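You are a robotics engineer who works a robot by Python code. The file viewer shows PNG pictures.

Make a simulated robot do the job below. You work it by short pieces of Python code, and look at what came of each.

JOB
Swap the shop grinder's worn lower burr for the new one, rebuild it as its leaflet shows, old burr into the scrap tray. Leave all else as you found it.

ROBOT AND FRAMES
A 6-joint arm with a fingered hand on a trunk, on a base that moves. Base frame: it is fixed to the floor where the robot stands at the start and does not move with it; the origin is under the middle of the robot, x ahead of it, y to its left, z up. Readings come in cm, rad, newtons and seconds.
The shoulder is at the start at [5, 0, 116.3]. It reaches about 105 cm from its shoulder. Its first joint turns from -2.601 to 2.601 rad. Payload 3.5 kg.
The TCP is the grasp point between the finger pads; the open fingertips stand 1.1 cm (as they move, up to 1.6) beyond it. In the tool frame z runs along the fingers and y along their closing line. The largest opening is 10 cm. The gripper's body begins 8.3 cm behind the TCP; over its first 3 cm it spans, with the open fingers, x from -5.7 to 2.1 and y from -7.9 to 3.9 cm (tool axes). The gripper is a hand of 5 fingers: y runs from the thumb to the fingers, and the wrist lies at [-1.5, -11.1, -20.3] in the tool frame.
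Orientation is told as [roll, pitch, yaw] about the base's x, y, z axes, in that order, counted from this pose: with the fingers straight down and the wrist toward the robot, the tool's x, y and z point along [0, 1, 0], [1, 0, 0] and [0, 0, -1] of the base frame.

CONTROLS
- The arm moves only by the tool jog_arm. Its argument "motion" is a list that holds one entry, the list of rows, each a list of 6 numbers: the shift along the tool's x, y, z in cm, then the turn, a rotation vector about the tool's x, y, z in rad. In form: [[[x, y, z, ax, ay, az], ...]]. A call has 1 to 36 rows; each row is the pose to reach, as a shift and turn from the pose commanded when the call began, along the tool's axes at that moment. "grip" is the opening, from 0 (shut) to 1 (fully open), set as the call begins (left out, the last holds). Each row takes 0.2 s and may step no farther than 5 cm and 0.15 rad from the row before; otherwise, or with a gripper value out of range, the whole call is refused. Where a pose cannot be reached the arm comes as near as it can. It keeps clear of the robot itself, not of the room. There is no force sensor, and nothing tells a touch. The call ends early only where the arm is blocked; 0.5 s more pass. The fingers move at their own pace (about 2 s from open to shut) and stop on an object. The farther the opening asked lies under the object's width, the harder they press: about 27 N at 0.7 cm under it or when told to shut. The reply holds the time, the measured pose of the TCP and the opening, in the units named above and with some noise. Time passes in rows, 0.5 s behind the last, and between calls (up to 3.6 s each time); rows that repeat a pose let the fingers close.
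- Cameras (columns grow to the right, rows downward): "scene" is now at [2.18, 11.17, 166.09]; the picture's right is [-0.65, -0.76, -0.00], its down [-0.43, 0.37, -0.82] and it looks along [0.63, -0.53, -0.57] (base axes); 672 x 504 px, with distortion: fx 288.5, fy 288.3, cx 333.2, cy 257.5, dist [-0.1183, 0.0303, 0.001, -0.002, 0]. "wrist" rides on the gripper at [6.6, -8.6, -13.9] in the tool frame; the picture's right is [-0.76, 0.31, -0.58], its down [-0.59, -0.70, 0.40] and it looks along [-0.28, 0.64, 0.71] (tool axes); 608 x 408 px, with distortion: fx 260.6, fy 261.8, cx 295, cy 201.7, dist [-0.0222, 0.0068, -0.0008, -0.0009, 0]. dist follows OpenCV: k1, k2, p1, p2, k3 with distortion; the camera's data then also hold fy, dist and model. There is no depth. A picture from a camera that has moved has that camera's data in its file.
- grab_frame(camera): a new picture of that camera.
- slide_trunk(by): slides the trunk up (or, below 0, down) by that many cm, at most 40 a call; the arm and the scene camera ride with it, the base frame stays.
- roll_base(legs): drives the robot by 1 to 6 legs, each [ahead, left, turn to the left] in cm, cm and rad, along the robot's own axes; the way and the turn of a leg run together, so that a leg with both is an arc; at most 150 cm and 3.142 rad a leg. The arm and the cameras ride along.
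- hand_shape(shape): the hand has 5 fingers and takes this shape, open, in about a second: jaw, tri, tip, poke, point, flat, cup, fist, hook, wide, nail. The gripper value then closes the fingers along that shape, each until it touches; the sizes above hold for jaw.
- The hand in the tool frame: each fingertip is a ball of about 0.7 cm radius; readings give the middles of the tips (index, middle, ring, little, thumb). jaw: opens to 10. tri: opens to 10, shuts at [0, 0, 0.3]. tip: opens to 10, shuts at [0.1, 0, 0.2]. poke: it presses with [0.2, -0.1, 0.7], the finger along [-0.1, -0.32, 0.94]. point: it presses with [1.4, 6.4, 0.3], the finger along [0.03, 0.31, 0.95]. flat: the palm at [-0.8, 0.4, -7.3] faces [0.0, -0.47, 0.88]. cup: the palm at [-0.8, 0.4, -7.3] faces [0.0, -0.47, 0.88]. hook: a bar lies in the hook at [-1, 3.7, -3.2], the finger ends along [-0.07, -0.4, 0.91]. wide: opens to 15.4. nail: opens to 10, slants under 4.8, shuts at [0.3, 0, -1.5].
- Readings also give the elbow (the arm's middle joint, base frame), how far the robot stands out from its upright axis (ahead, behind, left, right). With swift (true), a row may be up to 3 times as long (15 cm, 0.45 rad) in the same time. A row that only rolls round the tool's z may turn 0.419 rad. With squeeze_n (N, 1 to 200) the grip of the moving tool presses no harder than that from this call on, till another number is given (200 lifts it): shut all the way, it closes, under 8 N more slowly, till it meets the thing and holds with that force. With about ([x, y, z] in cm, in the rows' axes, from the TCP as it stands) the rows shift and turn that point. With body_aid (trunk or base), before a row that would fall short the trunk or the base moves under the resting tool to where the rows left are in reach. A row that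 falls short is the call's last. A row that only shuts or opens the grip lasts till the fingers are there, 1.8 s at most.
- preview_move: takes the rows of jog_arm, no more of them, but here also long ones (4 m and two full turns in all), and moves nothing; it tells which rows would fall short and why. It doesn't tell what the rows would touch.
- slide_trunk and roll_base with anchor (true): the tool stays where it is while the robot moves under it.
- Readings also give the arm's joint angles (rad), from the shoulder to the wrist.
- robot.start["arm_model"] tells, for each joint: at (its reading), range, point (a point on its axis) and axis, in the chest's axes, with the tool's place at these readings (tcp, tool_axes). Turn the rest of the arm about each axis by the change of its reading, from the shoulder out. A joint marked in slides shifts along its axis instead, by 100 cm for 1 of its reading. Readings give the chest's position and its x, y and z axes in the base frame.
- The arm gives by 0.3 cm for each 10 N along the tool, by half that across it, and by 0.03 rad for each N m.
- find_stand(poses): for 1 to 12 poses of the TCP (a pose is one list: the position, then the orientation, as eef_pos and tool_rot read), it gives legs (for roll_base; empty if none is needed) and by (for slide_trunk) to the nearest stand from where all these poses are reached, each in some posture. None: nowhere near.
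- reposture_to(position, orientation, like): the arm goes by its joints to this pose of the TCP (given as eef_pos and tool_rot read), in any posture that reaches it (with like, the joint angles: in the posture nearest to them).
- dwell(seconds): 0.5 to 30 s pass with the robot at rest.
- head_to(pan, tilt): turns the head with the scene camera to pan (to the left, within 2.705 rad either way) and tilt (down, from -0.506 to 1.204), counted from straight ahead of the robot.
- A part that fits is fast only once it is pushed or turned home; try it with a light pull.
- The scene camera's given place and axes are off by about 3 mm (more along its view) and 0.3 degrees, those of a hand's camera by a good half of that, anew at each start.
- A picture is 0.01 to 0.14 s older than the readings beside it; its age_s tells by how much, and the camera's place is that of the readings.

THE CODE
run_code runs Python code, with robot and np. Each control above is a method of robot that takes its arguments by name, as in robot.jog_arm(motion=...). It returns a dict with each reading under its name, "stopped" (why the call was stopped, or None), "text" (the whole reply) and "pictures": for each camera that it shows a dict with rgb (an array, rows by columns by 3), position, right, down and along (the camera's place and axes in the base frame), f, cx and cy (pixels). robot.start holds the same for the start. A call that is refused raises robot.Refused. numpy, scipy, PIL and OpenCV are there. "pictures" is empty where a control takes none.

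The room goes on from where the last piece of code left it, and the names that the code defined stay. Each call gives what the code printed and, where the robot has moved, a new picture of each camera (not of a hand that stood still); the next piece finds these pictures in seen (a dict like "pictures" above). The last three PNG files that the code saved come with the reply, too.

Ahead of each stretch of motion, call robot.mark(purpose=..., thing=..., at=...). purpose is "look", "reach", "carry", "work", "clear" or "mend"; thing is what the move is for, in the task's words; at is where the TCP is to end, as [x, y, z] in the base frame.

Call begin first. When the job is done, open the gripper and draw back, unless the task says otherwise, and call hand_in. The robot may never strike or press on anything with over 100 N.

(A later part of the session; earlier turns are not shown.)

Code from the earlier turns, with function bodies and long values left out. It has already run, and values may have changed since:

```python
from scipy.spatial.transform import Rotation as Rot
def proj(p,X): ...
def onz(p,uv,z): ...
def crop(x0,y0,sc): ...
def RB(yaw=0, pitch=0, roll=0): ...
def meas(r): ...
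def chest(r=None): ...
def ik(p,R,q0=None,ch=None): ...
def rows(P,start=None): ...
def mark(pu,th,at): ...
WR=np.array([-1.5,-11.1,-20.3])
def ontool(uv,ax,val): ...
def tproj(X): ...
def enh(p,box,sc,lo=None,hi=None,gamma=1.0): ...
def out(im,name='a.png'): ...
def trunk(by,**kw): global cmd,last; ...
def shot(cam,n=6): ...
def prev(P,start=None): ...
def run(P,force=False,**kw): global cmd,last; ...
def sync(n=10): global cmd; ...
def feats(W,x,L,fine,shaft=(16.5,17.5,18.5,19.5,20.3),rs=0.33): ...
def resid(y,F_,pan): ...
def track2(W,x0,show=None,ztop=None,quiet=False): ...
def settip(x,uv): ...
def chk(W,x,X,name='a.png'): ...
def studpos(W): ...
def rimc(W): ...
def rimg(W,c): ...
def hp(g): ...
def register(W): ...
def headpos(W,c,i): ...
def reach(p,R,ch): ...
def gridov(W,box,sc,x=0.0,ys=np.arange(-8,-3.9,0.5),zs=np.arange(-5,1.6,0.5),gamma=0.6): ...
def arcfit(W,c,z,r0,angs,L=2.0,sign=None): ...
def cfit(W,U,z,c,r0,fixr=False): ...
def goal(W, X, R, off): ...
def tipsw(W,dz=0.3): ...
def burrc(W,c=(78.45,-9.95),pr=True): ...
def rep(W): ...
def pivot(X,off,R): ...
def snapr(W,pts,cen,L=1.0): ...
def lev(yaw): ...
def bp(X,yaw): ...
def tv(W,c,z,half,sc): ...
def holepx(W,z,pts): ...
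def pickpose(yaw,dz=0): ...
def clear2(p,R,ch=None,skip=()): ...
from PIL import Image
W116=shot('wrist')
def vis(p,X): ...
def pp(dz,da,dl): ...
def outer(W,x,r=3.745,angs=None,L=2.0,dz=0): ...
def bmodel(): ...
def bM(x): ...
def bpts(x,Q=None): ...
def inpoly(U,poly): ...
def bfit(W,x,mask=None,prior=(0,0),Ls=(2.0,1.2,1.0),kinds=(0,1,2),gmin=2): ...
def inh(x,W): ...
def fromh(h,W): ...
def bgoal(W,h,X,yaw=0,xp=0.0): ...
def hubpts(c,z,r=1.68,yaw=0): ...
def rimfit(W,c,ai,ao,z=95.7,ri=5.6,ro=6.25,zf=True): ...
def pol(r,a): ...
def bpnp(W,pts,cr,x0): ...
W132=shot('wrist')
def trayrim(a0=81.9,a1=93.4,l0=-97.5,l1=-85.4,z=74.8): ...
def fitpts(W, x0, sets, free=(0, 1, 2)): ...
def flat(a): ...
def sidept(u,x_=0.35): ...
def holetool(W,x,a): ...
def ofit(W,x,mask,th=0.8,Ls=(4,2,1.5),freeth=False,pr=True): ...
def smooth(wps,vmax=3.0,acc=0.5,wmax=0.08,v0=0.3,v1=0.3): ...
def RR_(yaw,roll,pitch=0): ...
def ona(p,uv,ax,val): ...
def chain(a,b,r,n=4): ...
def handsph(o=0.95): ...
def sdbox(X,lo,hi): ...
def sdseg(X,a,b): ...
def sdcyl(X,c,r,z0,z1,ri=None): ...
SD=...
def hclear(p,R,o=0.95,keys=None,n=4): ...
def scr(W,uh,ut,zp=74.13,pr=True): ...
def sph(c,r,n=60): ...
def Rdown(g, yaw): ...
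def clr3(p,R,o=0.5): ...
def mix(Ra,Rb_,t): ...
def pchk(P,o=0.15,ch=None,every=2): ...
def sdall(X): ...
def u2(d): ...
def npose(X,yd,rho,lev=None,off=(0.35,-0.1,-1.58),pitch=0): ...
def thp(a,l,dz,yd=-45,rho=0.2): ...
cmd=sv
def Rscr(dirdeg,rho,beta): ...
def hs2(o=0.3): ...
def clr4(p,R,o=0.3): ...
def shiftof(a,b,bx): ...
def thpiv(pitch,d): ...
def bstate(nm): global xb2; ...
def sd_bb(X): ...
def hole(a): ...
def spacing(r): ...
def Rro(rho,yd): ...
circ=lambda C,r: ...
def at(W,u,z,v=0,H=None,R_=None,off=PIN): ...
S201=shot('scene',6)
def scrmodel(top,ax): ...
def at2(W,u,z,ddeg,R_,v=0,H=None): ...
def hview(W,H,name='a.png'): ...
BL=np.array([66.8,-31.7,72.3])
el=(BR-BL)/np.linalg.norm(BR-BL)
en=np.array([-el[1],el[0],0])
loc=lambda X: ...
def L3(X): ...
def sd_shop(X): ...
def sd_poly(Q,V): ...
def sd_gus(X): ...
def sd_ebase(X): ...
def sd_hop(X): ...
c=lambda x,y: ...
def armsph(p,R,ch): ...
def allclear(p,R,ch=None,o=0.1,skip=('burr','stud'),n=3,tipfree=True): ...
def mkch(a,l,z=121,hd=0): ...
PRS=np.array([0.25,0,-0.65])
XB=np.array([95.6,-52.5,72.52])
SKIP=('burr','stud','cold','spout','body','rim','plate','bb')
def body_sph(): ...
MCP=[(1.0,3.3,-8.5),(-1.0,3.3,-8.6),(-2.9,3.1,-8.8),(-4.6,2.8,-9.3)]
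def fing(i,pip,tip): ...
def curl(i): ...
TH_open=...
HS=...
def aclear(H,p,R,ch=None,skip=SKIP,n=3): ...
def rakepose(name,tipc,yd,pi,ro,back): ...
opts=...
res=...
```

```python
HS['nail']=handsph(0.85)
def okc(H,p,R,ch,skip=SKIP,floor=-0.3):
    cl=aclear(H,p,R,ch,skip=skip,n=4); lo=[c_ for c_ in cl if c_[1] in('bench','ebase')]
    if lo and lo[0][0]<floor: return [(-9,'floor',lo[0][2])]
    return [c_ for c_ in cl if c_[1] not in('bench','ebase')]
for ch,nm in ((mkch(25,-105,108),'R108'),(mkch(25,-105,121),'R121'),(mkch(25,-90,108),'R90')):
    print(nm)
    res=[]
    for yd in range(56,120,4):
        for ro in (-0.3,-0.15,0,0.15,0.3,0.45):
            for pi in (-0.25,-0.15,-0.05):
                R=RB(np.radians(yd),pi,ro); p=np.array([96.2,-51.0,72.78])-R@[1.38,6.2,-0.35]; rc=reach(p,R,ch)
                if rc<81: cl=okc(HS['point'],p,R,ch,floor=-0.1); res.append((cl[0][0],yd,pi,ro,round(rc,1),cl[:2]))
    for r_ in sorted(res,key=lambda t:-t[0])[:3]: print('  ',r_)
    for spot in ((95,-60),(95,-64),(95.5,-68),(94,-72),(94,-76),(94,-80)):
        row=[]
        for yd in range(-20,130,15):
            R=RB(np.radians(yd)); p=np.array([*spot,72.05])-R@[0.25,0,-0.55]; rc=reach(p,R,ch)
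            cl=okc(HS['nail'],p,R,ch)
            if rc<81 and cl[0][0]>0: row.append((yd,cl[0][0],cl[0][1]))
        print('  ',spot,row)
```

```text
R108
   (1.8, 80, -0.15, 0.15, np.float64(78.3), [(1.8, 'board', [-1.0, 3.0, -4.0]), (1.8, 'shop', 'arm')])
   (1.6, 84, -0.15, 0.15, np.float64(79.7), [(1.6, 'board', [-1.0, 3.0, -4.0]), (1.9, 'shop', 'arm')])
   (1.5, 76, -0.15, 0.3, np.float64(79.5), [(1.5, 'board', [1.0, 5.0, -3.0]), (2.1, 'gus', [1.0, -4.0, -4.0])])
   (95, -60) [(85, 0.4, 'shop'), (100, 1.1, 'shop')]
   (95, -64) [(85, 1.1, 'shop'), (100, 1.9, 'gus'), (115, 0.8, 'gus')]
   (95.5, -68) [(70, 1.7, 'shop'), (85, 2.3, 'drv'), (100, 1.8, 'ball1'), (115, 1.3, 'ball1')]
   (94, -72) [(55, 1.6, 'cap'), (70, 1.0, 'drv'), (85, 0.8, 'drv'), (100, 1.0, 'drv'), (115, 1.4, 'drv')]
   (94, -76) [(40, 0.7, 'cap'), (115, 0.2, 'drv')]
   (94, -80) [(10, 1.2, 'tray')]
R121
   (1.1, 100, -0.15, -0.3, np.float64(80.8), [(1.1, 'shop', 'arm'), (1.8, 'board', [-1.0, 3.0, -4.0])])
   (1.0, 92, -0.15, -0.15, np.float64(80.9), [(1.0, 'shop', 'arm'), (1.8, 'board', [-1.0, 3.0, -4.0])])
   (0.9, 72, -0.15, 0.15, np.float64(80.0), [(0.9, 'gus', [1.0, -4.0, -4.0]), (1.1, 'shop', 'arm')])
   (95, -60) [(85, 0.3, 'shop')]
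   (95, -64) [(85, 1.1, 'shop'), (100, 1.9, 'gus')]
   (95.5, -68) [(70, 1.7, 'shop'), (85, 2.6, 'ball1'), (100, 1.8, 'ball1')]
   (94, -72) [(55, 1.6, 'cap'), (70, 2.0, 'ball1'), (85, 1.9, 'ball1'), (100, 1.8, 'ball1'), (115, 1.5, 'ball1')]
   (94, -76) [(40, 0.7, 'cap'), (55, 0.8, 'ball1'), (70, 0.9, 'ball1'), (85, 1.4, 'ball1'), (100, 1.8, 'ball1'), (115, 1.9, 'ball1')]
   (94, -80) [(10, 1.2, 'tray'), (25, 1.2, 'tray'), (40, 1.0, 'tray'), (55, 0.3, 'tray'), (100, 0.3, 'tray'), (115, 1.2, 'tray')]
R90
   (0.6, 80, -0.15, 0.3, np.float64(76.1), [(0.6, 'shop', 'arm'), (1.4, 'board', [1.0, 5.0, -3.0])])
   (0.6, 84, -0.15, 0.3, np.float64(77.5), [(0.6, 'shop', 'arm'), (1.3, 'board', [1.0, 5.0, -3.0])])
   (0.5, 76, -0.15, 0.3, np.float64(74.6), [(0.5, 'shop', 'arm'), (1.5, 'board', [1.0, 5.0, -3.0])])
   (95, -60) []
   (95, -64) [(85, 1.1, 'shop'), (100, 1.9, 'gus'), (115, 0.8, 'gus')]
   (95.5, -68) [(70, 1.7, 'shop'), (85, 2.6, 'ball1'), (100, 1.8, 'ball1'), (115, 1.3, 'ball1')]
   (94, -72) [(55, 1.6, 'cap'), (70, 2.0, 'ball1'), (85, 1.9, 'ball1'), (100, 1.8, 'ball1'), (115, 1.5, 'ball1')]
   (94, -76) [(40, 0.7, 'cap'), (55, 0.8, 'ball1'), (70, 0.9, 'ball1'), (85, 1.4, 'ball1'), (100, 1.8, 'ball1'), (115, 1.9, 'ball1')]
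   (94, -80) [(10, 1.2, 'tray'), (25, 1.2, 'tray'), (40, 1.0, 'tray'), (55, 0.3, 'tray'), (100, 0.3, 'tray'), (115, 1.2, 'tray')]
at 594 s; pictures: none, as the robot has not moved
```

```python
chR=mkch(25.5,-105,108)
def equiv(p,R,ch):
    c0,R0c=chest(); return c0+R0c@ch[1].T@(p-ch[0]), R0c@ch[1].T@R
RP=RB(np.radians(80),-0.15,0.15); TIPP=np.array([1.38,6.2,-0.35])
tests={'push0':(np.array([96.2,-51.0,72.78])-RP@TIPP,RP),'push1':(np.array([96.2,-65,72.78])-RP@TIPP,RP),'pre':(np.array([95,-76,92])-RP@TIPP,RP)}
for yd in (85,95,105):
    R=RB(np.radians(yd)); tests['pick%d'%yd]=(np.array([95,-65,71.3]),R)
up=(np.array([66,-24,100.]),RB(0.2))
for k,(p,R) in tests.items():
    pe,Re=equiv(p,R,chR)
    t=robot.preview_move(motion=[rows([up,(pe,Re)])])['text']; print(k,pe.round(1),round(reach(p,R,chR),1),t[:260].replace('\n',' | '))
```

```text
push0 [68.5 10.9 84.2] 77.9 every row is in reach | fingertips at the last pose, as now bent (base frame): [[68.4, -8.8, 86.0], [69.2, -11.6, 88.4], [70.4, -12.6, 88.8], [71.4, -13.0, 89.4], [68.4, -9.8, 85.7]]
push1 [68.8 -3.1 84.3] 73.0 every row is in reach | fingertips at the last pose, as now bent (base frame): [[64.8, -22.3, 86.1], [65.5, -25.1, 88.4], [66.8, -26.2, 88.8], [67.7, -26.5, 89.4], [64.7, -23.4, 85.8]]
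pre [ 67.9 -14.1 103.5] 67.2 every row is in reach | fingertips at the last pose, as now bent (base frame): [[60.8, -32.6, 105.3], [61.5, -35.4, 107.7], [62.8, -36.5, 108.1], [63.7, -36.8, 108.6], [60.7, -33.7, 105.0]]
pick85 [67.2  3.  84.2] 72.9 every row is in reach | fingertips at the last pose, as now bent (base frame): [[64.9, -15.7, 85.9], [65.6, -17.8, 88.8], [66.8, -18.7, 89.5], [67.7, -18.9, 90.2], [64.9, -16.8, 85.8]]
pick95 [67.2  3.  84.2] 74.8 every row is in reach | fingertips at the last pose, as now bent (base frame): [[64.8, -15.8, 85.9], [65.8, -17.8, 88.8], [67.3, -18.4, 89.5], [68.2, -18.4, 90.2], [65.0, -16.8, 85.8]]
pick105 [67.2  3.  84.2] 76.7 every row is in reach | fingertips at the last pose, as now bent (base frame): [[64.7, -15.9, 85.9], [66.1, -17.7, 88.8], [67.6, -18.1, 89.5], [68.5, -17.9, 90.2], [65.1, -16.9, 85.8]]
at 594 s; pictures: scene, wrist
```

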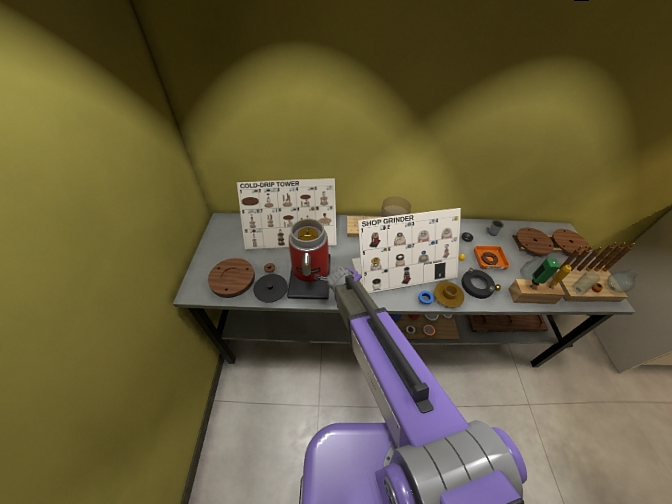

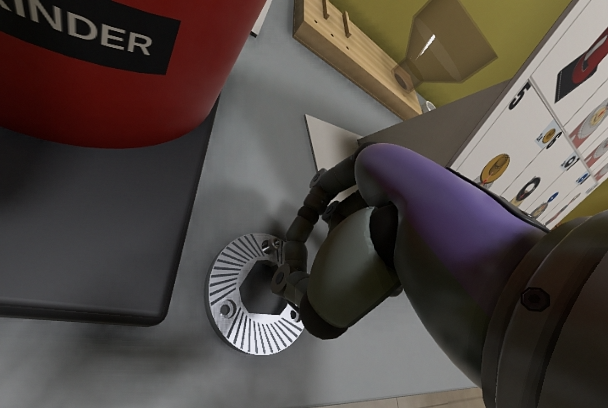

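```python
print('cabinet corner',onz(S201,(620,372),0),onz(S201,(671,369),0),'leg',onz(S201,(533,366),0),onz(S201,(232,362),0),'bench corner',onz(S201,(634,313),72))
pe,Re=equiv(np.array([95,-76,93])-RP@TIPP,RP,mkch(25.5,-105,108,0.029)); print(pe)
P=smooth([(np.array([67.3,-24.3,78.]),cmd[1]),(np.array([65.5,-23.5,88]),RB(0.1)),(np.array([65.8,-21,99]),RB(0.75,-0.05,0.05)),(pe,Re)],vmax=3.5,acc=0.7,wmax=0.14)
print(len(P)); 
for p,R in P[::2]: print(p.round(1),aclear(handsph(0.1),p,R,skip=('burr','stud'),n=2))
print(prev(P))
```

```text
cabinet corner [  58.598 -201.456    0.   ] [  60.814 -236.905    0.   ] leg [  63.534 -143.945   -0.   ] [64.003 40.89   0.   ] bench corner [  58.771 -147.562   72.   ]
[ 68.599 -16.128 104.487]
19
[ 68.3 -24.5  74.5] [(1.0, 'shop', [-4.0, 2.0, -5.0]), (2.6, 'bb', [0.0, -1.0, -2.0])]
[ 67.4 -24.3  77.5] [(2.4, 'shop', [-3.0, 3.0, -4.0]), (5.4, 'spout', [7.0, -9.0, -15.0])]
[ 66.2 -24.   82.5] [(4.9, 'shop', [-3.0, 3.0, -4.0]), (7.3, 'body', [1.0, 5.0, -8.0])]
[ 65.5 -23.5  88.3] [(6.3, 'body', [1.0, 5.0, -8.0]), (7.4, 'rim', [1.0, 5.0, -8.0])]
[ 65.6 -22.7  93. ] [(5.4, 'body', [1.0, 5.0, -4.0]), (6.5, 'rim', [1.0, 5.0, -4.0])]
[ 65.7 -21.6  97.4] [(6.8, 'body', [0.0, 3.0, -3.0]), (7.6, 'rim', [1.0, 5.0, -4.0])]
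[ 66.1 -20.2 100.5] [(8.7, 'body', [0.0, 1.0, -2.0]), (9.4, 'rim', [1.0, 5.0, -4.0])]
[ 67.2 -18.3 102.6] [(10.6, 'rim', [0.0, 1.0, -2.0]), (10.7, 'body', [0.0, -1.0, -2.0])]
[ 68.2 -16.8 104. ] [(10.8, 'rim', [0.0, 1.0, -2.0]), (12.0, 'body', [0.0, -1.0, -2.0])]
[ 68.6 -16.1 104.5] [(11.0, 'rim', [0.0, 1.0, -2.0]), (12.5, 'body', [0.0, -1.0, -2.0])]
(True, 'every row is in reach\nfingertips at the last pose, as now bent (base frame): [[60.9, -34.7, 106.3], [61.5, -37.5, 108.7], [62.7, -38.6, 109.1], [63.7, -39.0, 109.6], [60.8, -35.8, 106.0]]')
at 594 s; pictures: scene, wrist
```

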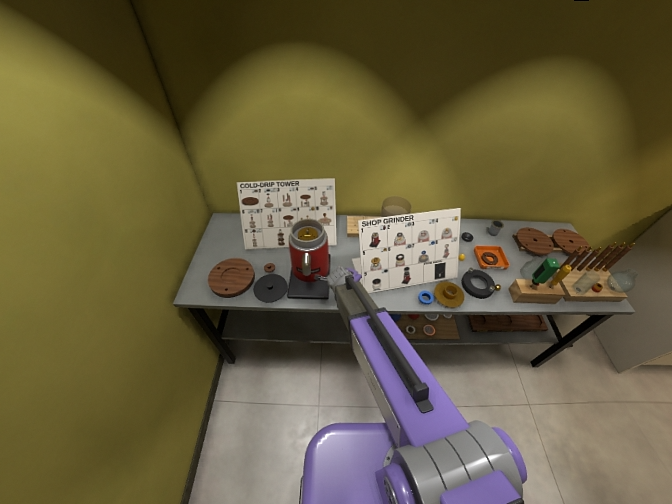

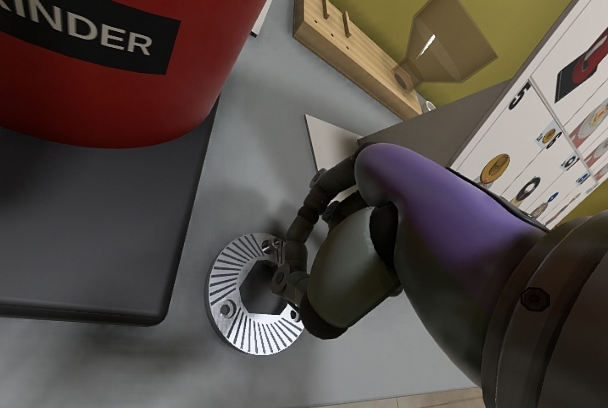

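```python
mark('mend','screw behind the leaflet',(95,-82,104))
r=run(P)
ch0=chest()
r=robot.roll_base(legs=[[24.7,-67.3,0.0]]); last=r; print(r['stopped'],r['text'][:80])
cmd=list(meas(last)); sync(); print(chest(),cmd[0])
W225=shot('wrist'); S202=shot('scene')
Image.fromarray(W225['rgb']).resize((1216,816),Image.BICUBIC).save('/tmp/a.png'); print(proj(W225,XB),proj(S202,XB))
```

```text
t 598.4 pos [ 68.646 -15.98  104.48 ] err [ 0.047  0.148 -0.007] rerr [-1. -0. -1.] gap 0.05 q [-0.093, 1.595, 0.0, 0.192, 0.801, -1.489, -1.258]
None t: 602.5
eef_pos: [67.43, -107.23, 104.48]
tool_rot: [0.147, -0.149, 1.099]
fing
sync shift [-0.006  0.008  0.047] mrad [ 1.2  0.6 -1.1] rms 0.025
(array([  25.217, -106.003,  121.04 ]), array([[ 1.   , -0.021,  0.001],
       [ 0.021,  1.   ,  0.001],
       [-0.001, -0.001,  1.   ]])) [ 95.104 -83.653 104.527]
[235.941 200.807] [248.115 286.646]
at 602 s; pictures: scene, wrist, a.png
```

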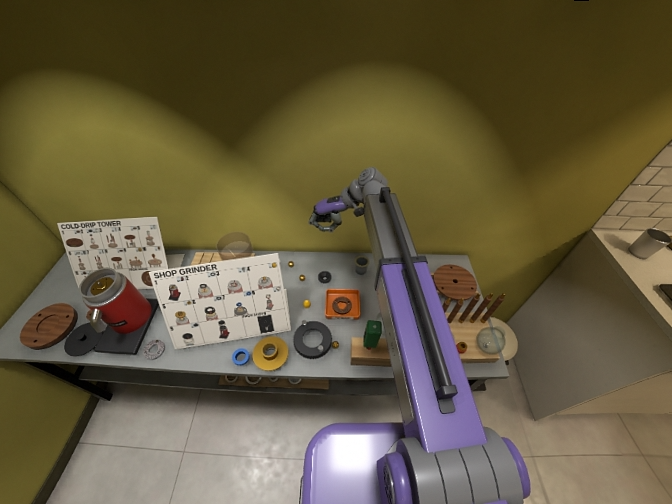

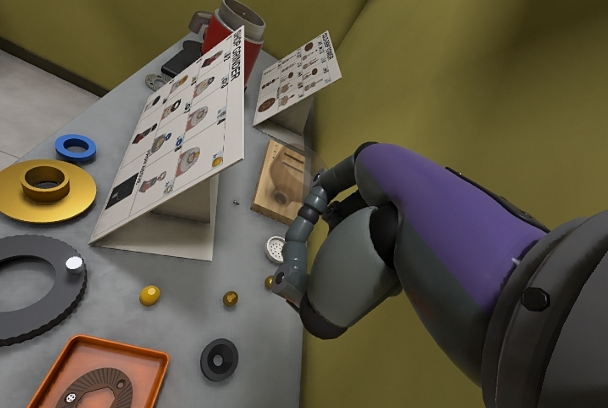

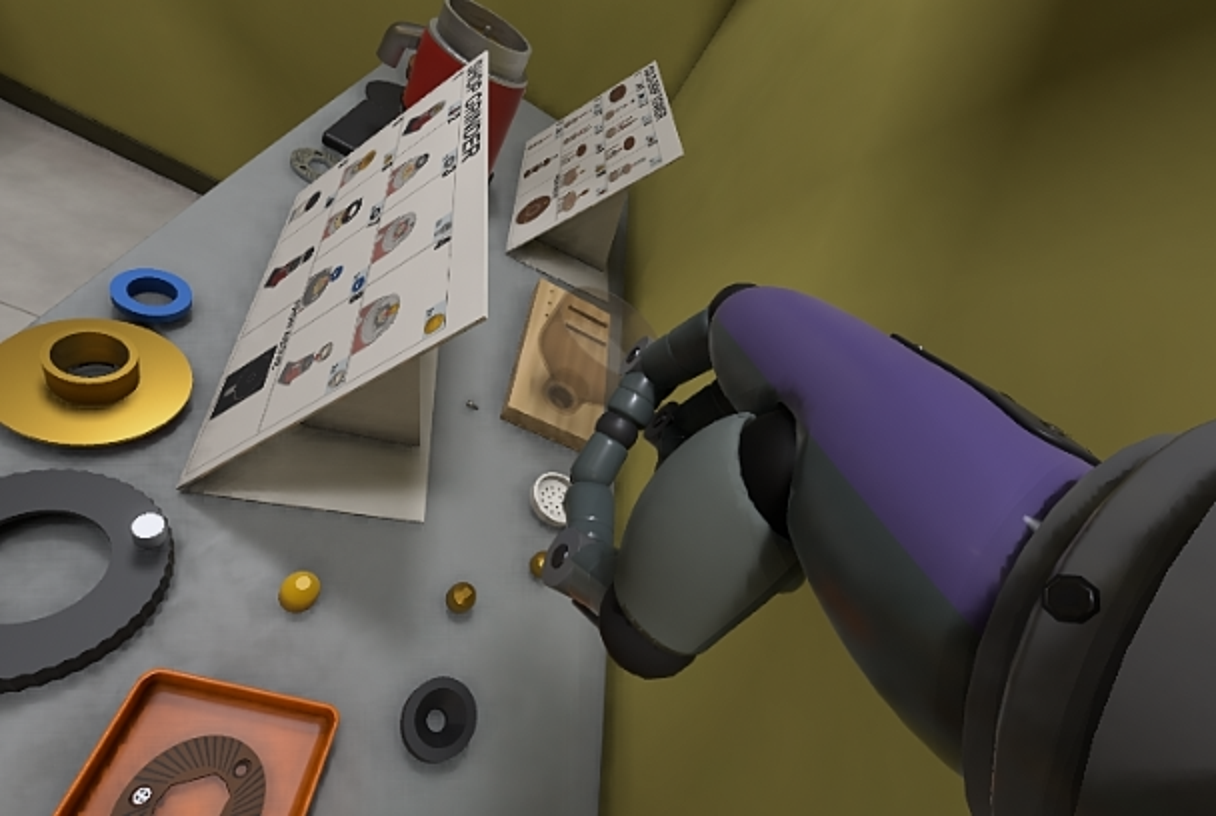

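```python
c=lambda x,y:(x/2-.25,y/2-.25)
print('screw',onz(W225,c(472,404),72.45),'board corner',onz(W225,c(502,416),72.05),'base corner',loc(onz(W225,c(424,521),72.3)),'BR',onz(W225,c(179,488),72.3),'gusset',loc(onz(W225,c(419,445),72.3)),'TR',onz(W225,c(487,319),98.5),'ball',onz(W225,c(461,597),73.1),'cap',onz(W225,c(300,590),73.5))
out(enh(W225,(222,190,252,215),28),'a.png')
ch=chest(); chL=(ch[0]+[0,0,-13],ch[1])
p_in=np.array([96.2,-51.0,74.6])-RP@TIPP
print(reach(p_in,RP,chL),aclear(HS['point'],p_in,RP,chL)); p_=p_in-[0,0,1.8]; print(reach(p_,RP,chL),aclear(HS['point'],p_,RP,chL,n=4))
```

```text
screw [ 95.637 -52.726  72.45 ] board corner [ 99.47  -52.222  72.05 ] base corner [42.08 19.13 72.3 ] BR [ 76.352 -72.679  72.3  ] gusset [33.8  17.97 72.3 ] TR [ 91.045 -69.744  98.5  ] ball [ 99.925 -74.551  73.1  ] cap [ 87.667 -77.845  73.5  ]
78.13229837874744 [(1.8, 'bench', [1.0, 6.0, -0.0]), (2.0, 'board', [1.0, 6.0, -0.0]), (2.0, 'shop', 'arm')]
78.54294482550871 [(0.0, 'bench', [1.0, 6.0, -0.0]), (1.6, 'shop', 'arm'), (1.8, 'board', [-1.0, 3.0, -4.0]), (2.0, 'ebase', [1.0, -4.0, -4.0])]
at 602 s; pictures: a.png
```

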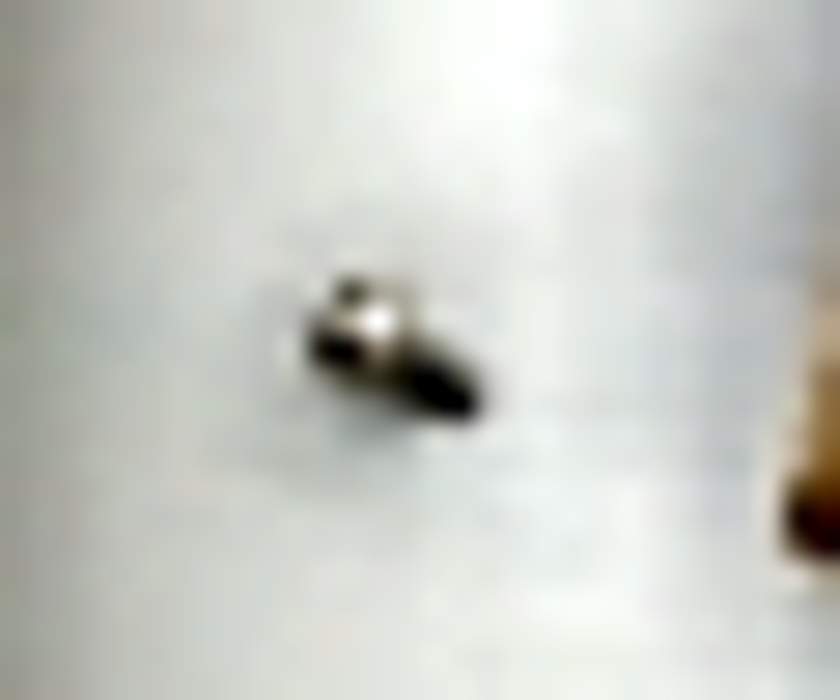

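```python
r=robot.hand_shape(shape='point'); last=r; print(r['fingertips'],r['finger_gap'])
r=trunk(-13); print(chest()[0])
print(aclear(HS['point'],cmd[0],cmd[1]))
W226=shot('wrist'); Image.fromarray(W226['rgb']).resize((1216,816),Image.BICUBIC).save('/tmp/a.png')
print(tproj(np.array(last['fingertips'])))
```

```text
[[1.35, 6.39, -0.37], [-0.97, -1.85, -4.15], [-2.4, -2.06, -4.27], [-3.65, -1.8, -4.66], [1.91, 3.29, -2.53]] 0.05
trunk None [-6.03, -108.79, 108.22] [ 95.015 -83.658  91.63 ] [-0.089 -0.005  0.103]
[  25.119 -106.022  108.22 ]
[(7.9, 'drv', 'arm'), (8.9, 'shop', [1.0, 6.0, -0.0]), (13.3, 'wall', [-4.0, 2.0, -11.0])]
[[303.025 174.84 ]
 [342.424 268.483]
 [365.754 283.701]
 [389.155 288.417]
 [303.507 187.145]]
at 606 s; pictures: scene, wrist, a.png
```

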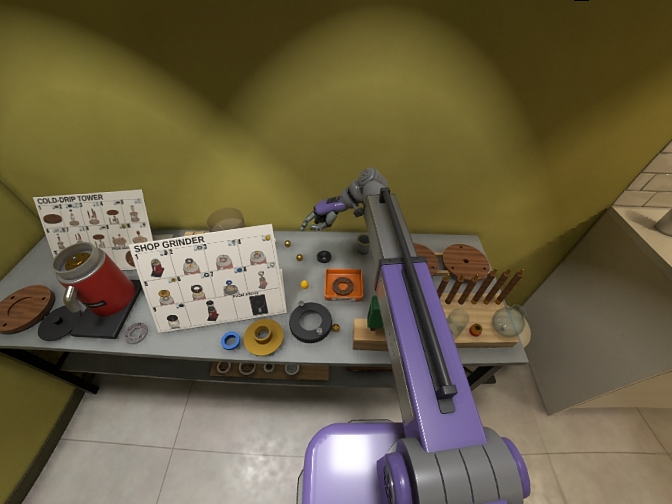

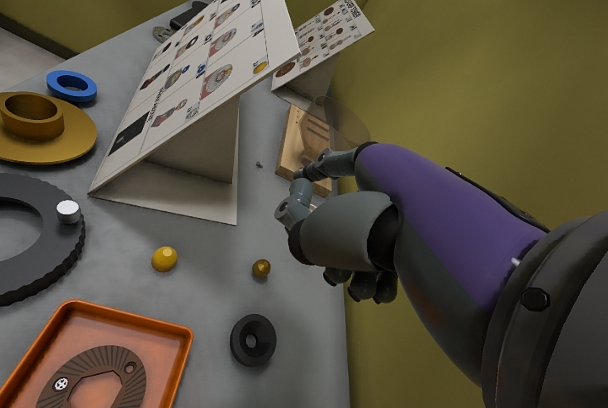

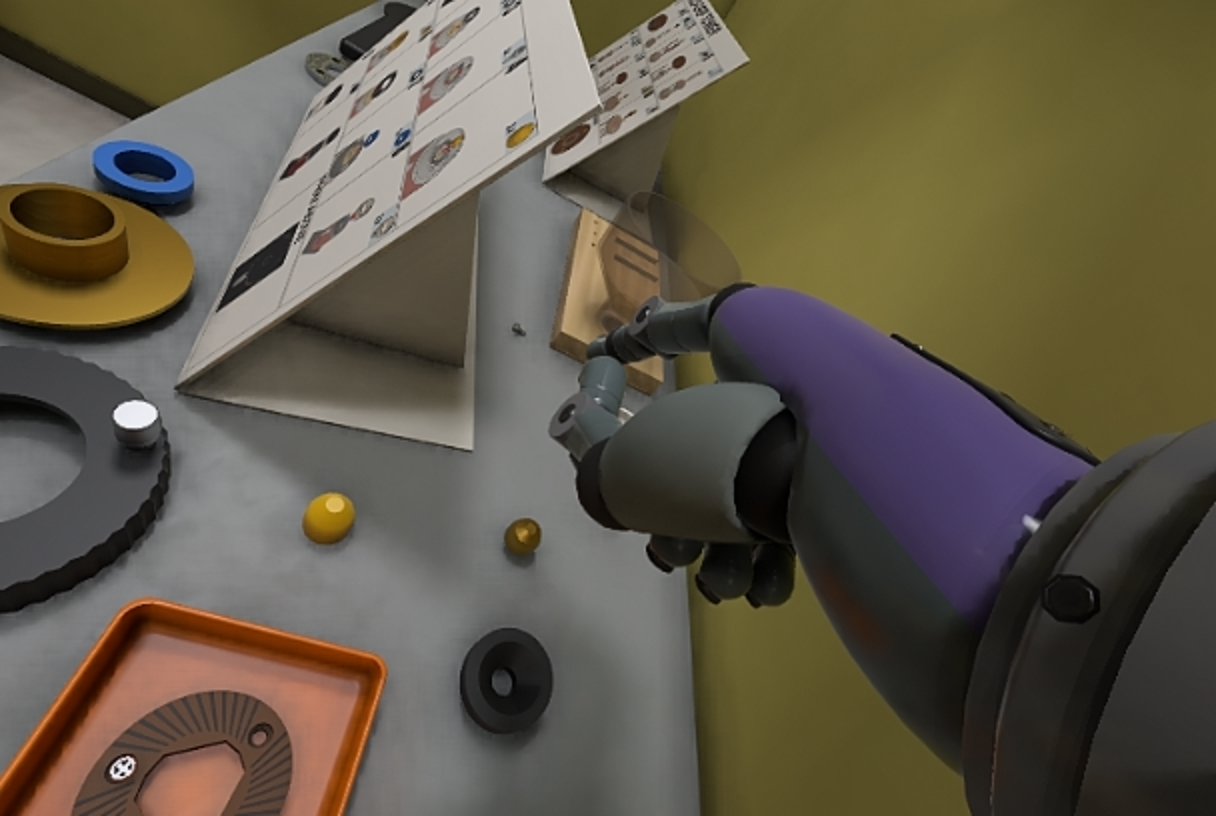

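```python
HS['point']=np.array(body_sph()+chain((1.9,3.3,-2.4),(1.9,0.4,-2.5),0.9,3)+chain((1.8,0,-2.8),(1.4,-2.3,-4.7),1.15,3)+chain((1.2,-2.5,-5),(0.5,-3.3,-9.5),1.9)+fing(0,(1.25,4.8,-4.5),(1.35,6.39,-0.37))+curl(1)+curl(2)+curl(3))
TIPP=np.array([1.3,6.39,-0.1])
def fp(a,l,z,R=None): R=RP if R is None else R; return (np.array([a,l,z])-R@TIPP,R)
P=smooth([fp(96.5,-68,82),fp(96.6,-58,76.2),fp(96.4,-52.5,74.6)],vmax=2.8,acc=0.45)
cl=[aclear(HS['point'],a,b,n=1)[0][:2] for a,b in P]; print(cl)
if min(c_[0] for c_ in cl)>1.0:
    mark('mend','screw behind the leaflet',P[-1][0]); r=run(P)
    W227=shot('wrist'); Image.fromarray(W227['rgb']).resize((1216,816),Image.BICUBIC).save('/tmp/b.png')
    out(enh(W227,(260,155,320,205),16),'a.png')
```

```text
[(7.7, 'drv'), (7.3, 'drv'), (6.8, 'drv'), (6.1, 'drv'), (5.3, 'drv'), (4.4, 'drv'), (3.6, 'drv'), (2.9, 'drv'), (2.4, 'drv'), (2.1, 'drv'), (2.1, 'drv'), (2.3, 'drv'), (2.7, 'drv'), (2.1, 'shop'), (1.9, 'shop'), (1.9, 'board'), (1.8, 'board')]
t 610.1 pos [ 96.57  -59.053  73.42 ] err [ 0.009 -0.153  0.065] rerr [-4.  3. -1.] gap 9.3 q [-0.421, 1.354, 0.0, 0.295, 0.819, -1.098, -1.206]
at 610 s; pictures: scene, wrist, b.png, a.png
```

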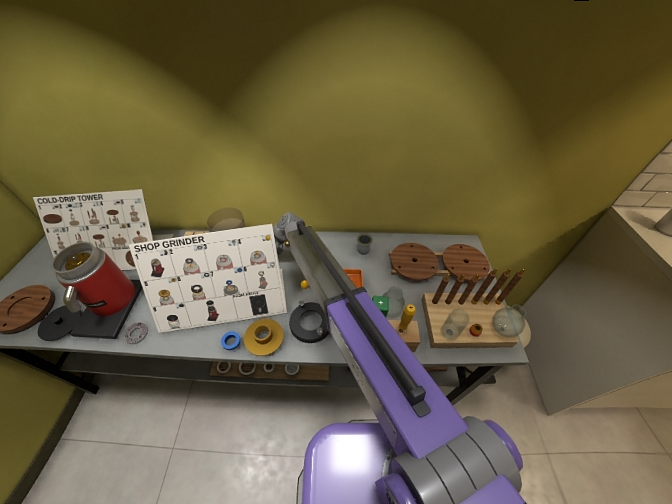

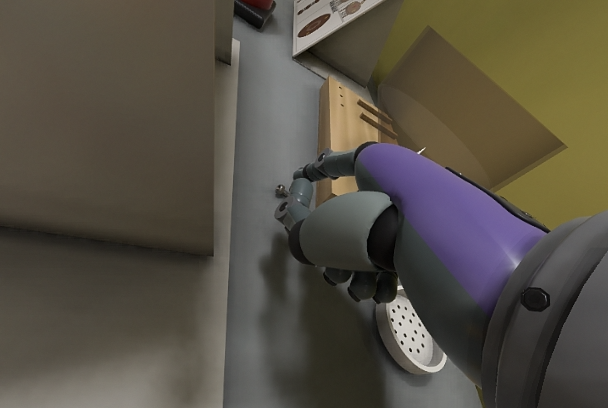

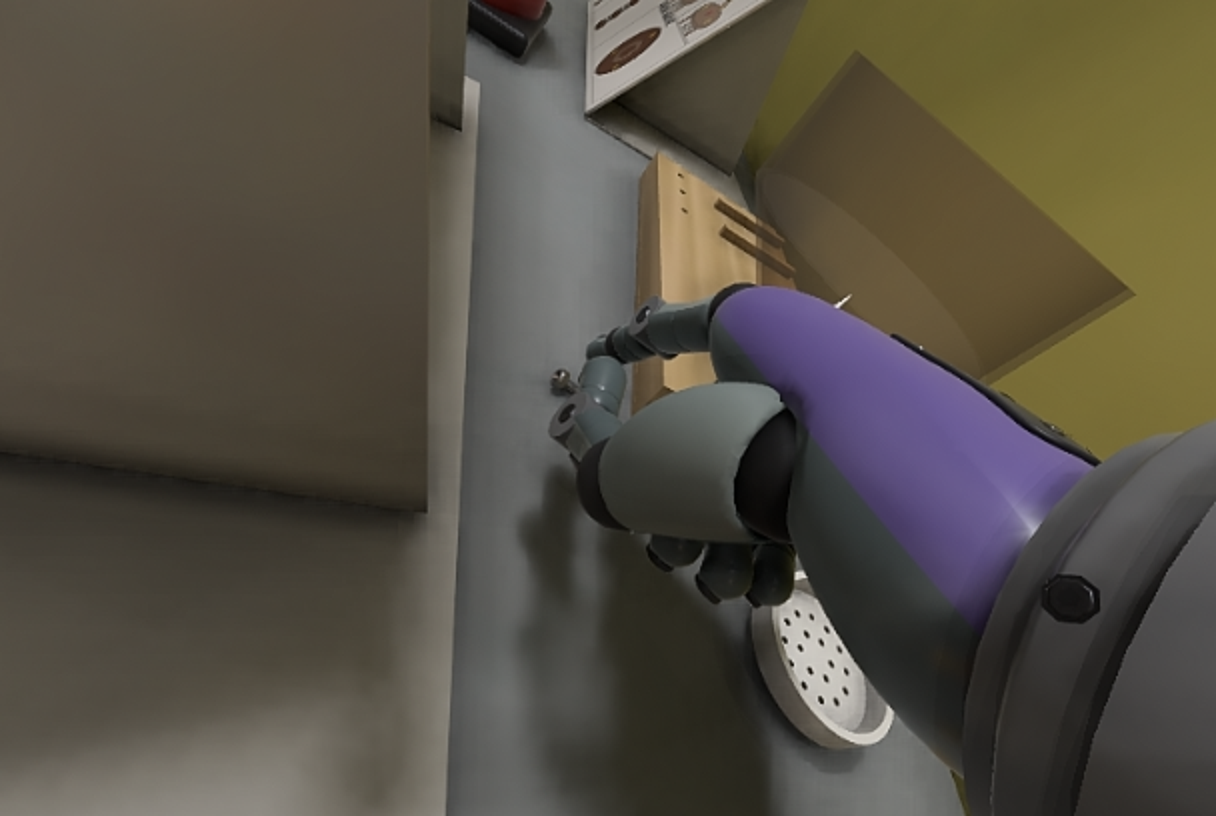

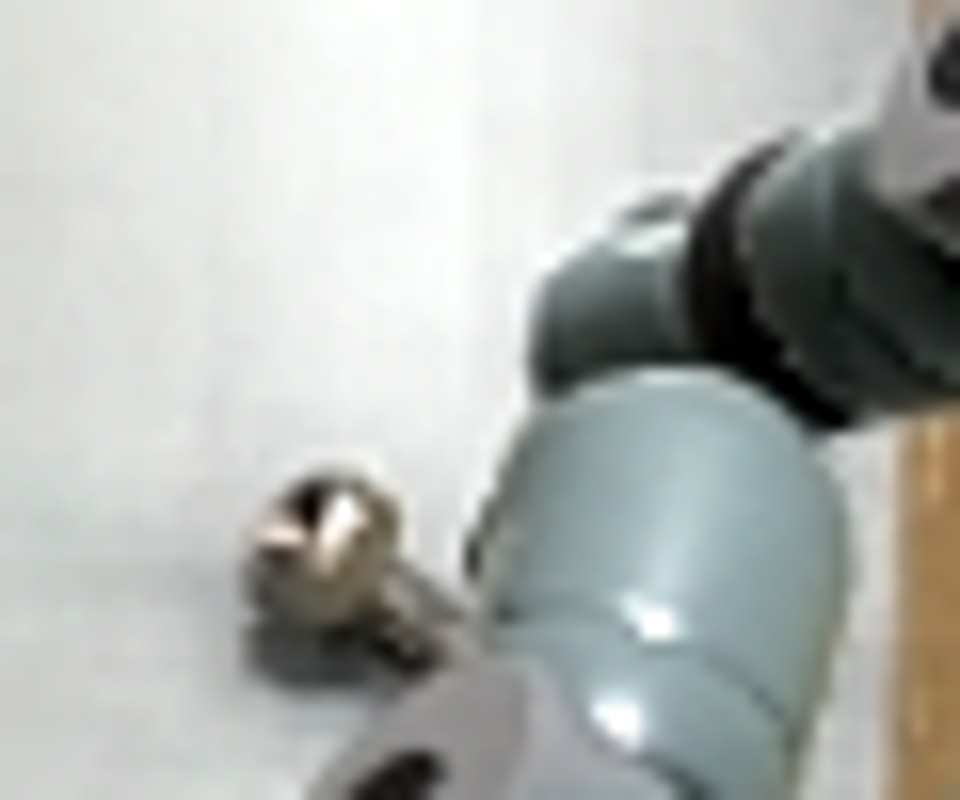

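```python
c=crop(260,155,16); HB_,TB_=scr(W227,c(330,570),c(440,655),zp=72.08)
c2=crop(222,190,28); scr(W225,c2(358,325),c2(460,405),zp=72.08)
out(enh(W226,(248,153,272,175),36),'a.png')
print(ontool(c(640,345),2,-0.1), tproj(TIPP), c(640,345))
print('board corner',onz(W227,(316.5,204),72.05), 'gusset',loc(onz(W227,(213.5,256),72.3)))
```

```text
head [ 95.466 -52.969  72.5  ] tip [ 96.246 -52.951  72.28 ] len 0.81 dir 1.0 | tool [1.805 5.532 2.05 ] [1.013 5.651 2.172]
head [ 95.269 -52.769  72.5  ] tip [ 96.293 -52.932  72.28 ] len 1.06 dir -9.0 | tool [ 0.089 25.426 36.63 ] [-0.97  25.422 36.693]
[ 1.544  6.045 -0.1  ] [303.04  175.206] (299.5, 176.0625)
board corner [ 99.367 -52.008  72.05 ] gusset [33.9  18.24 72.3 ]
at 610 s; pictures: a.png
```

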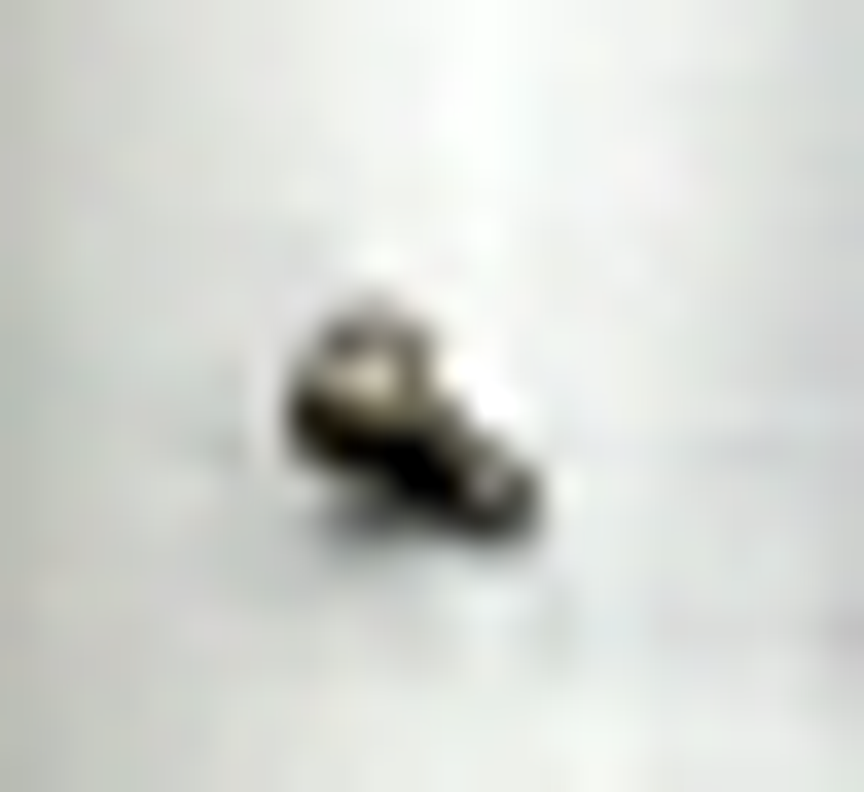

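```python
TIPP=np.array([1.38,6.3,-0.07])
def fg(W,a,l,z,R=None): return goal(W,[a,l,z],RP if R is None else R,TIPP)
P=smooth([fg(W227,95.6,-51.4,74.1),fg(W227,95.5,-51.2,72.83)],vmax=0.8,acc=0.2,v1=0.2)
P+=[fg(W227,95.5,l,72.83) for l in (-51.5,-51.8,-52.1,-52.4,-52.7,-53.0)]
cl=[okc(HS['point'],a,b,chest())[0][:2] for a,b in P]; print(cl)
if min(c_[0] for c_ in cl)>0.7:
    r=run(P)
    W228=shot('wrist'); out(enh(W228,(270,155,330,205),16),'a.png')
```

```text
[(2.0, 'board'), (2.0, 'shop'), (2.1, 'shop'), (2.0, 'shop'), (2.0, 'gus'), (2.0, 'gus'), (1.9, 'gus'), (1.9, 'gus'), (1.9, 'gus'), (1.9, 'gus'), (2.0, 'gus'), (2.1, 'gus')]
t 612.9 pos [ 95.876 -59.279  71.57 ] err [ 0.088 -0.022  0.041] rerr [-0.  4. -2.] gap 9.3 q [-0.419, 1.326, 0.0, 0.291, 0.838, -1.079, -1.234]
at 613 s; pictures: scene, wrist, a.png
```

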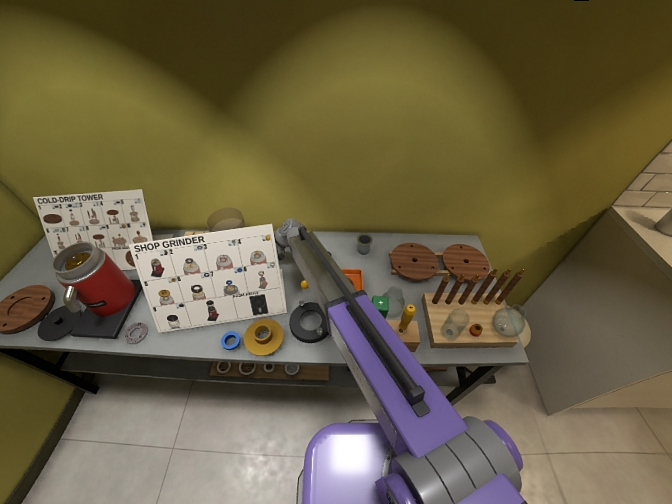

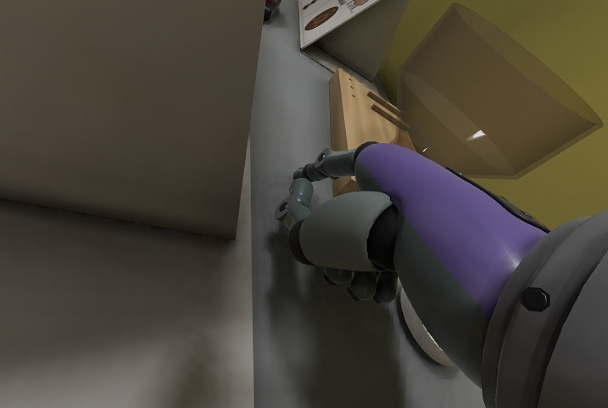

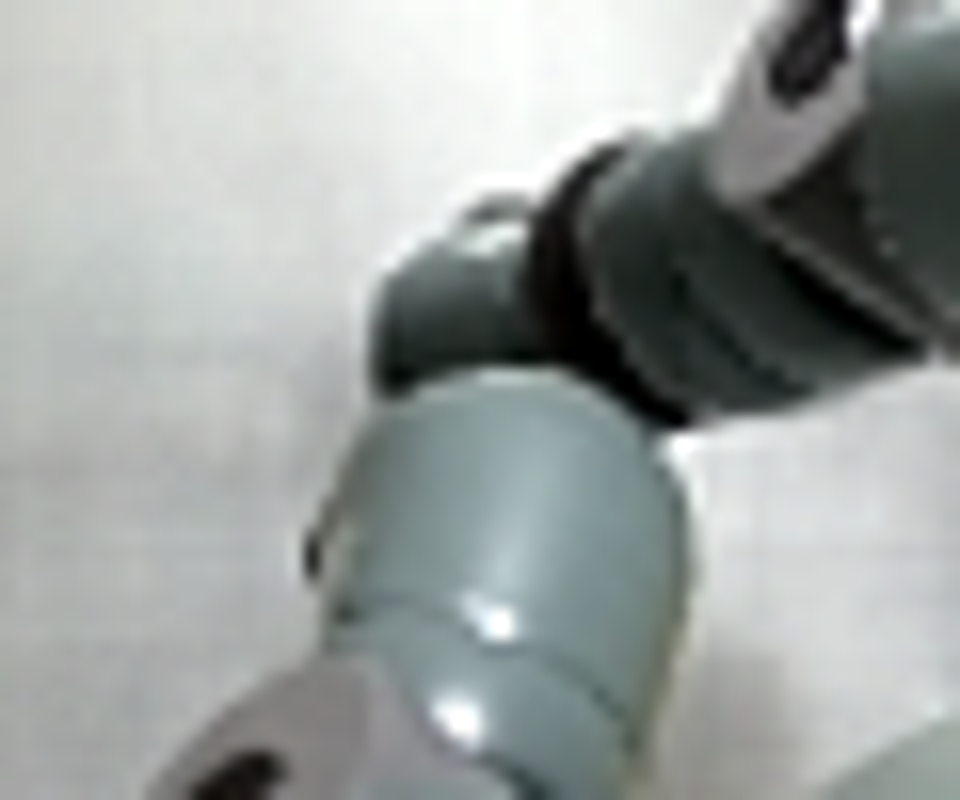

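```python
P=smooth([fg(W228,95.7,-52.7,73.6),fg(W228,96.8,-53.6,74.7)],vmax=0.9,acc=0.3)
cl=[okc(HS['point'],a,b,chest())[0][:2] for a,b in P]; print(cl)
r=run(P)
W229=shot('wrist'); out(enh(W229,(260,165,320,215),16),'a.png')
```

```text
[(2.1, 'gus'), (1.9, 'shop'), (1.9, 'shop'), (1.9, 'board'), (1.9, 'board')]
t 614.3 pos [ 97.021 -59.941  73.32 ] err [ 0.08  -0.051 -0.138] rerr [ 1.  1. -0.] gap 9.3 q [-0.407, 1.351, 0.0, 0.293, 0.829, -1.1, -1.227]
at 614 s; pictures: scene, wrist, a.png
```

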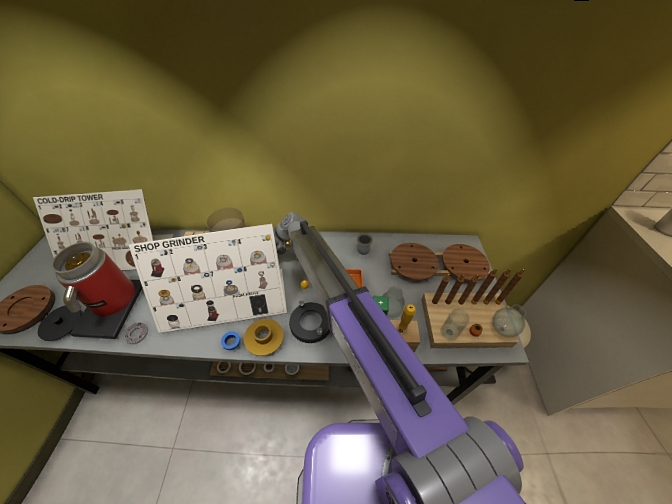

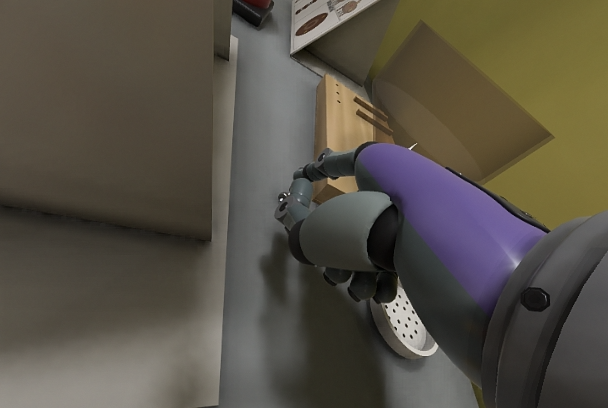

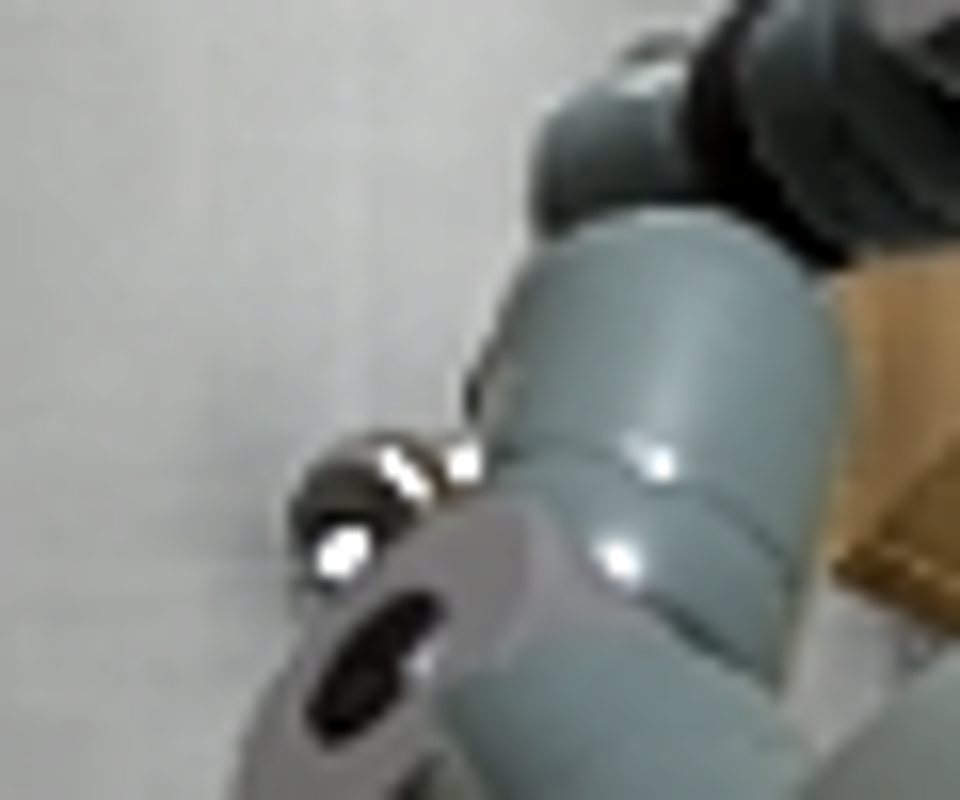

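```python
c=crop(260,165,16); HB_,TB_=scr(W229,c(372,520),c(470,462),zp=72.08)
```

```text
head [ 96.283 -54.407  72.5  ] tip [ 96.877 -53.406  72.28 ] len 1.18 dir 59.0 | tool [1.346 5.075 2.012] [0.885 6.119 2.33 ]
at 614 s; pictures: none, as the robot has not moved
```

```python
N0=HB_[:2]+0.75*u2(55)[:2]+0.8*u2(145)[:2]; dpush=u2(275)[:2]
P=smooth([fg(W229,*(N0-0.6*dpush),74.0),fg(W229,*(N0-0.6*dpush),72.8)],vmax=0.8,acc=0.25,v1=0.2)
P+=[fg(W229,*(N0+s*dpush),72.8) for s in np.r_[-0.35,-0.1,0.15,0.45,np.arange(0.8,5.3,0.4)]]
Ne=N0+5.2*dpush
P+=[fg(W229,*(Ne+[0,0.25]),73.2),fg(W229,*(Ne+[0.5,0.1]),74.0),fg(W229,*(Ne+[1.2,-0.8]),74.6),fg(W229,*(Ne+[1.5,-1.3]),74.8)]
cl=[okc(HS['point'],a,b,chest())[0][:2] for a,b in P]; print(len(P),min(cl))
if min(c_[0] for c_ in cl)>0.7:
    r=run(P)
    W230=shot('wrist'); out(enh(W230,(250,160,310,210),16),'a.png'); print(Ne,proj(W230,np.r_[Ne+HB_[:2]-N0,72.5]))
```

```text
25 (1.1, 'drv')
t 619.7 pos [ 98.251 -65.96   73.51 ] err [ 0.002  0.175 -0.031] rerr [ 1. -1. -1.] gap 9.3 q [-0.325, 1.351, 0.0, 0.284, 0.836, -1.159, -1.286]
[ 96.511 -58.514] [271.669 185.857]
at 620 s; pictures: scene, wrist, a.png
```

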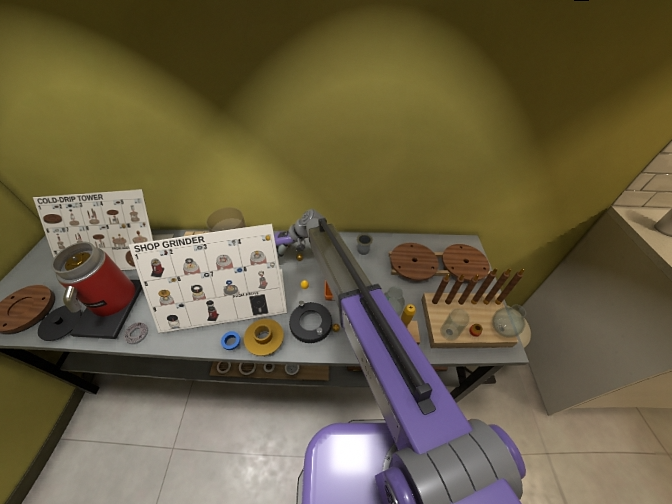

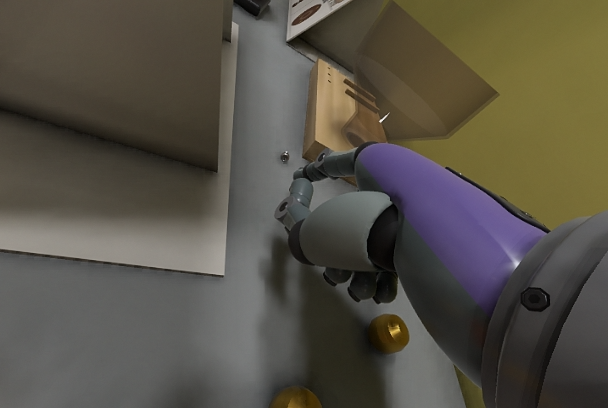

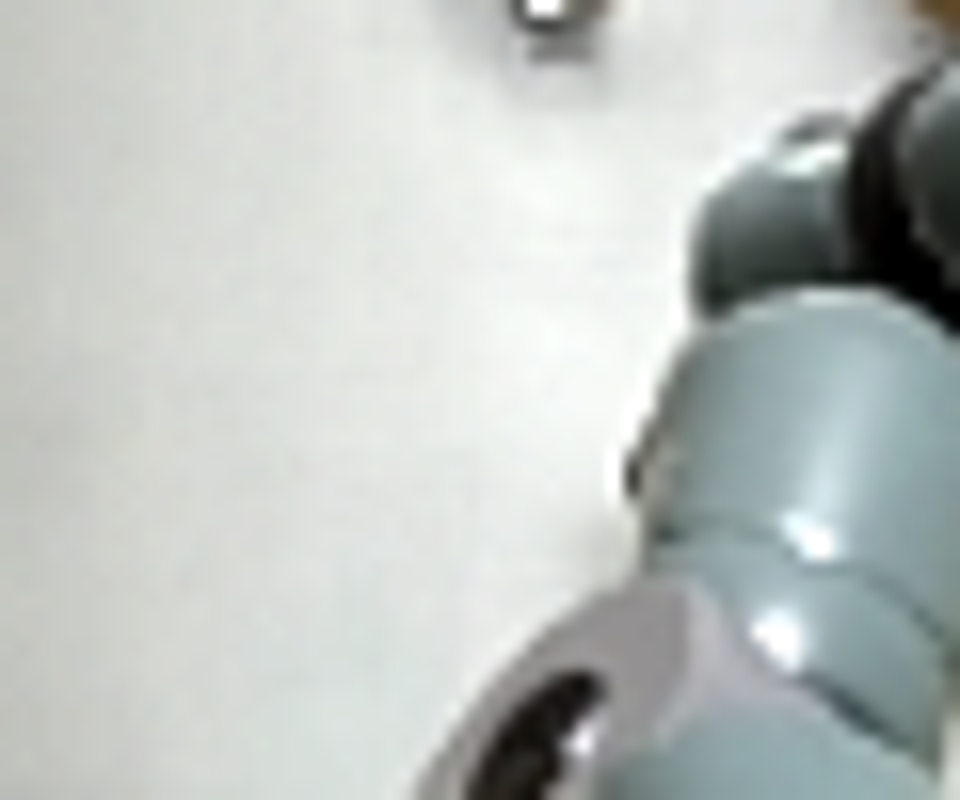

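```python
out(enh(W230,(270,142,300,170),30),'a.png')
```

```text
at 620 s; pictures: a.png
```

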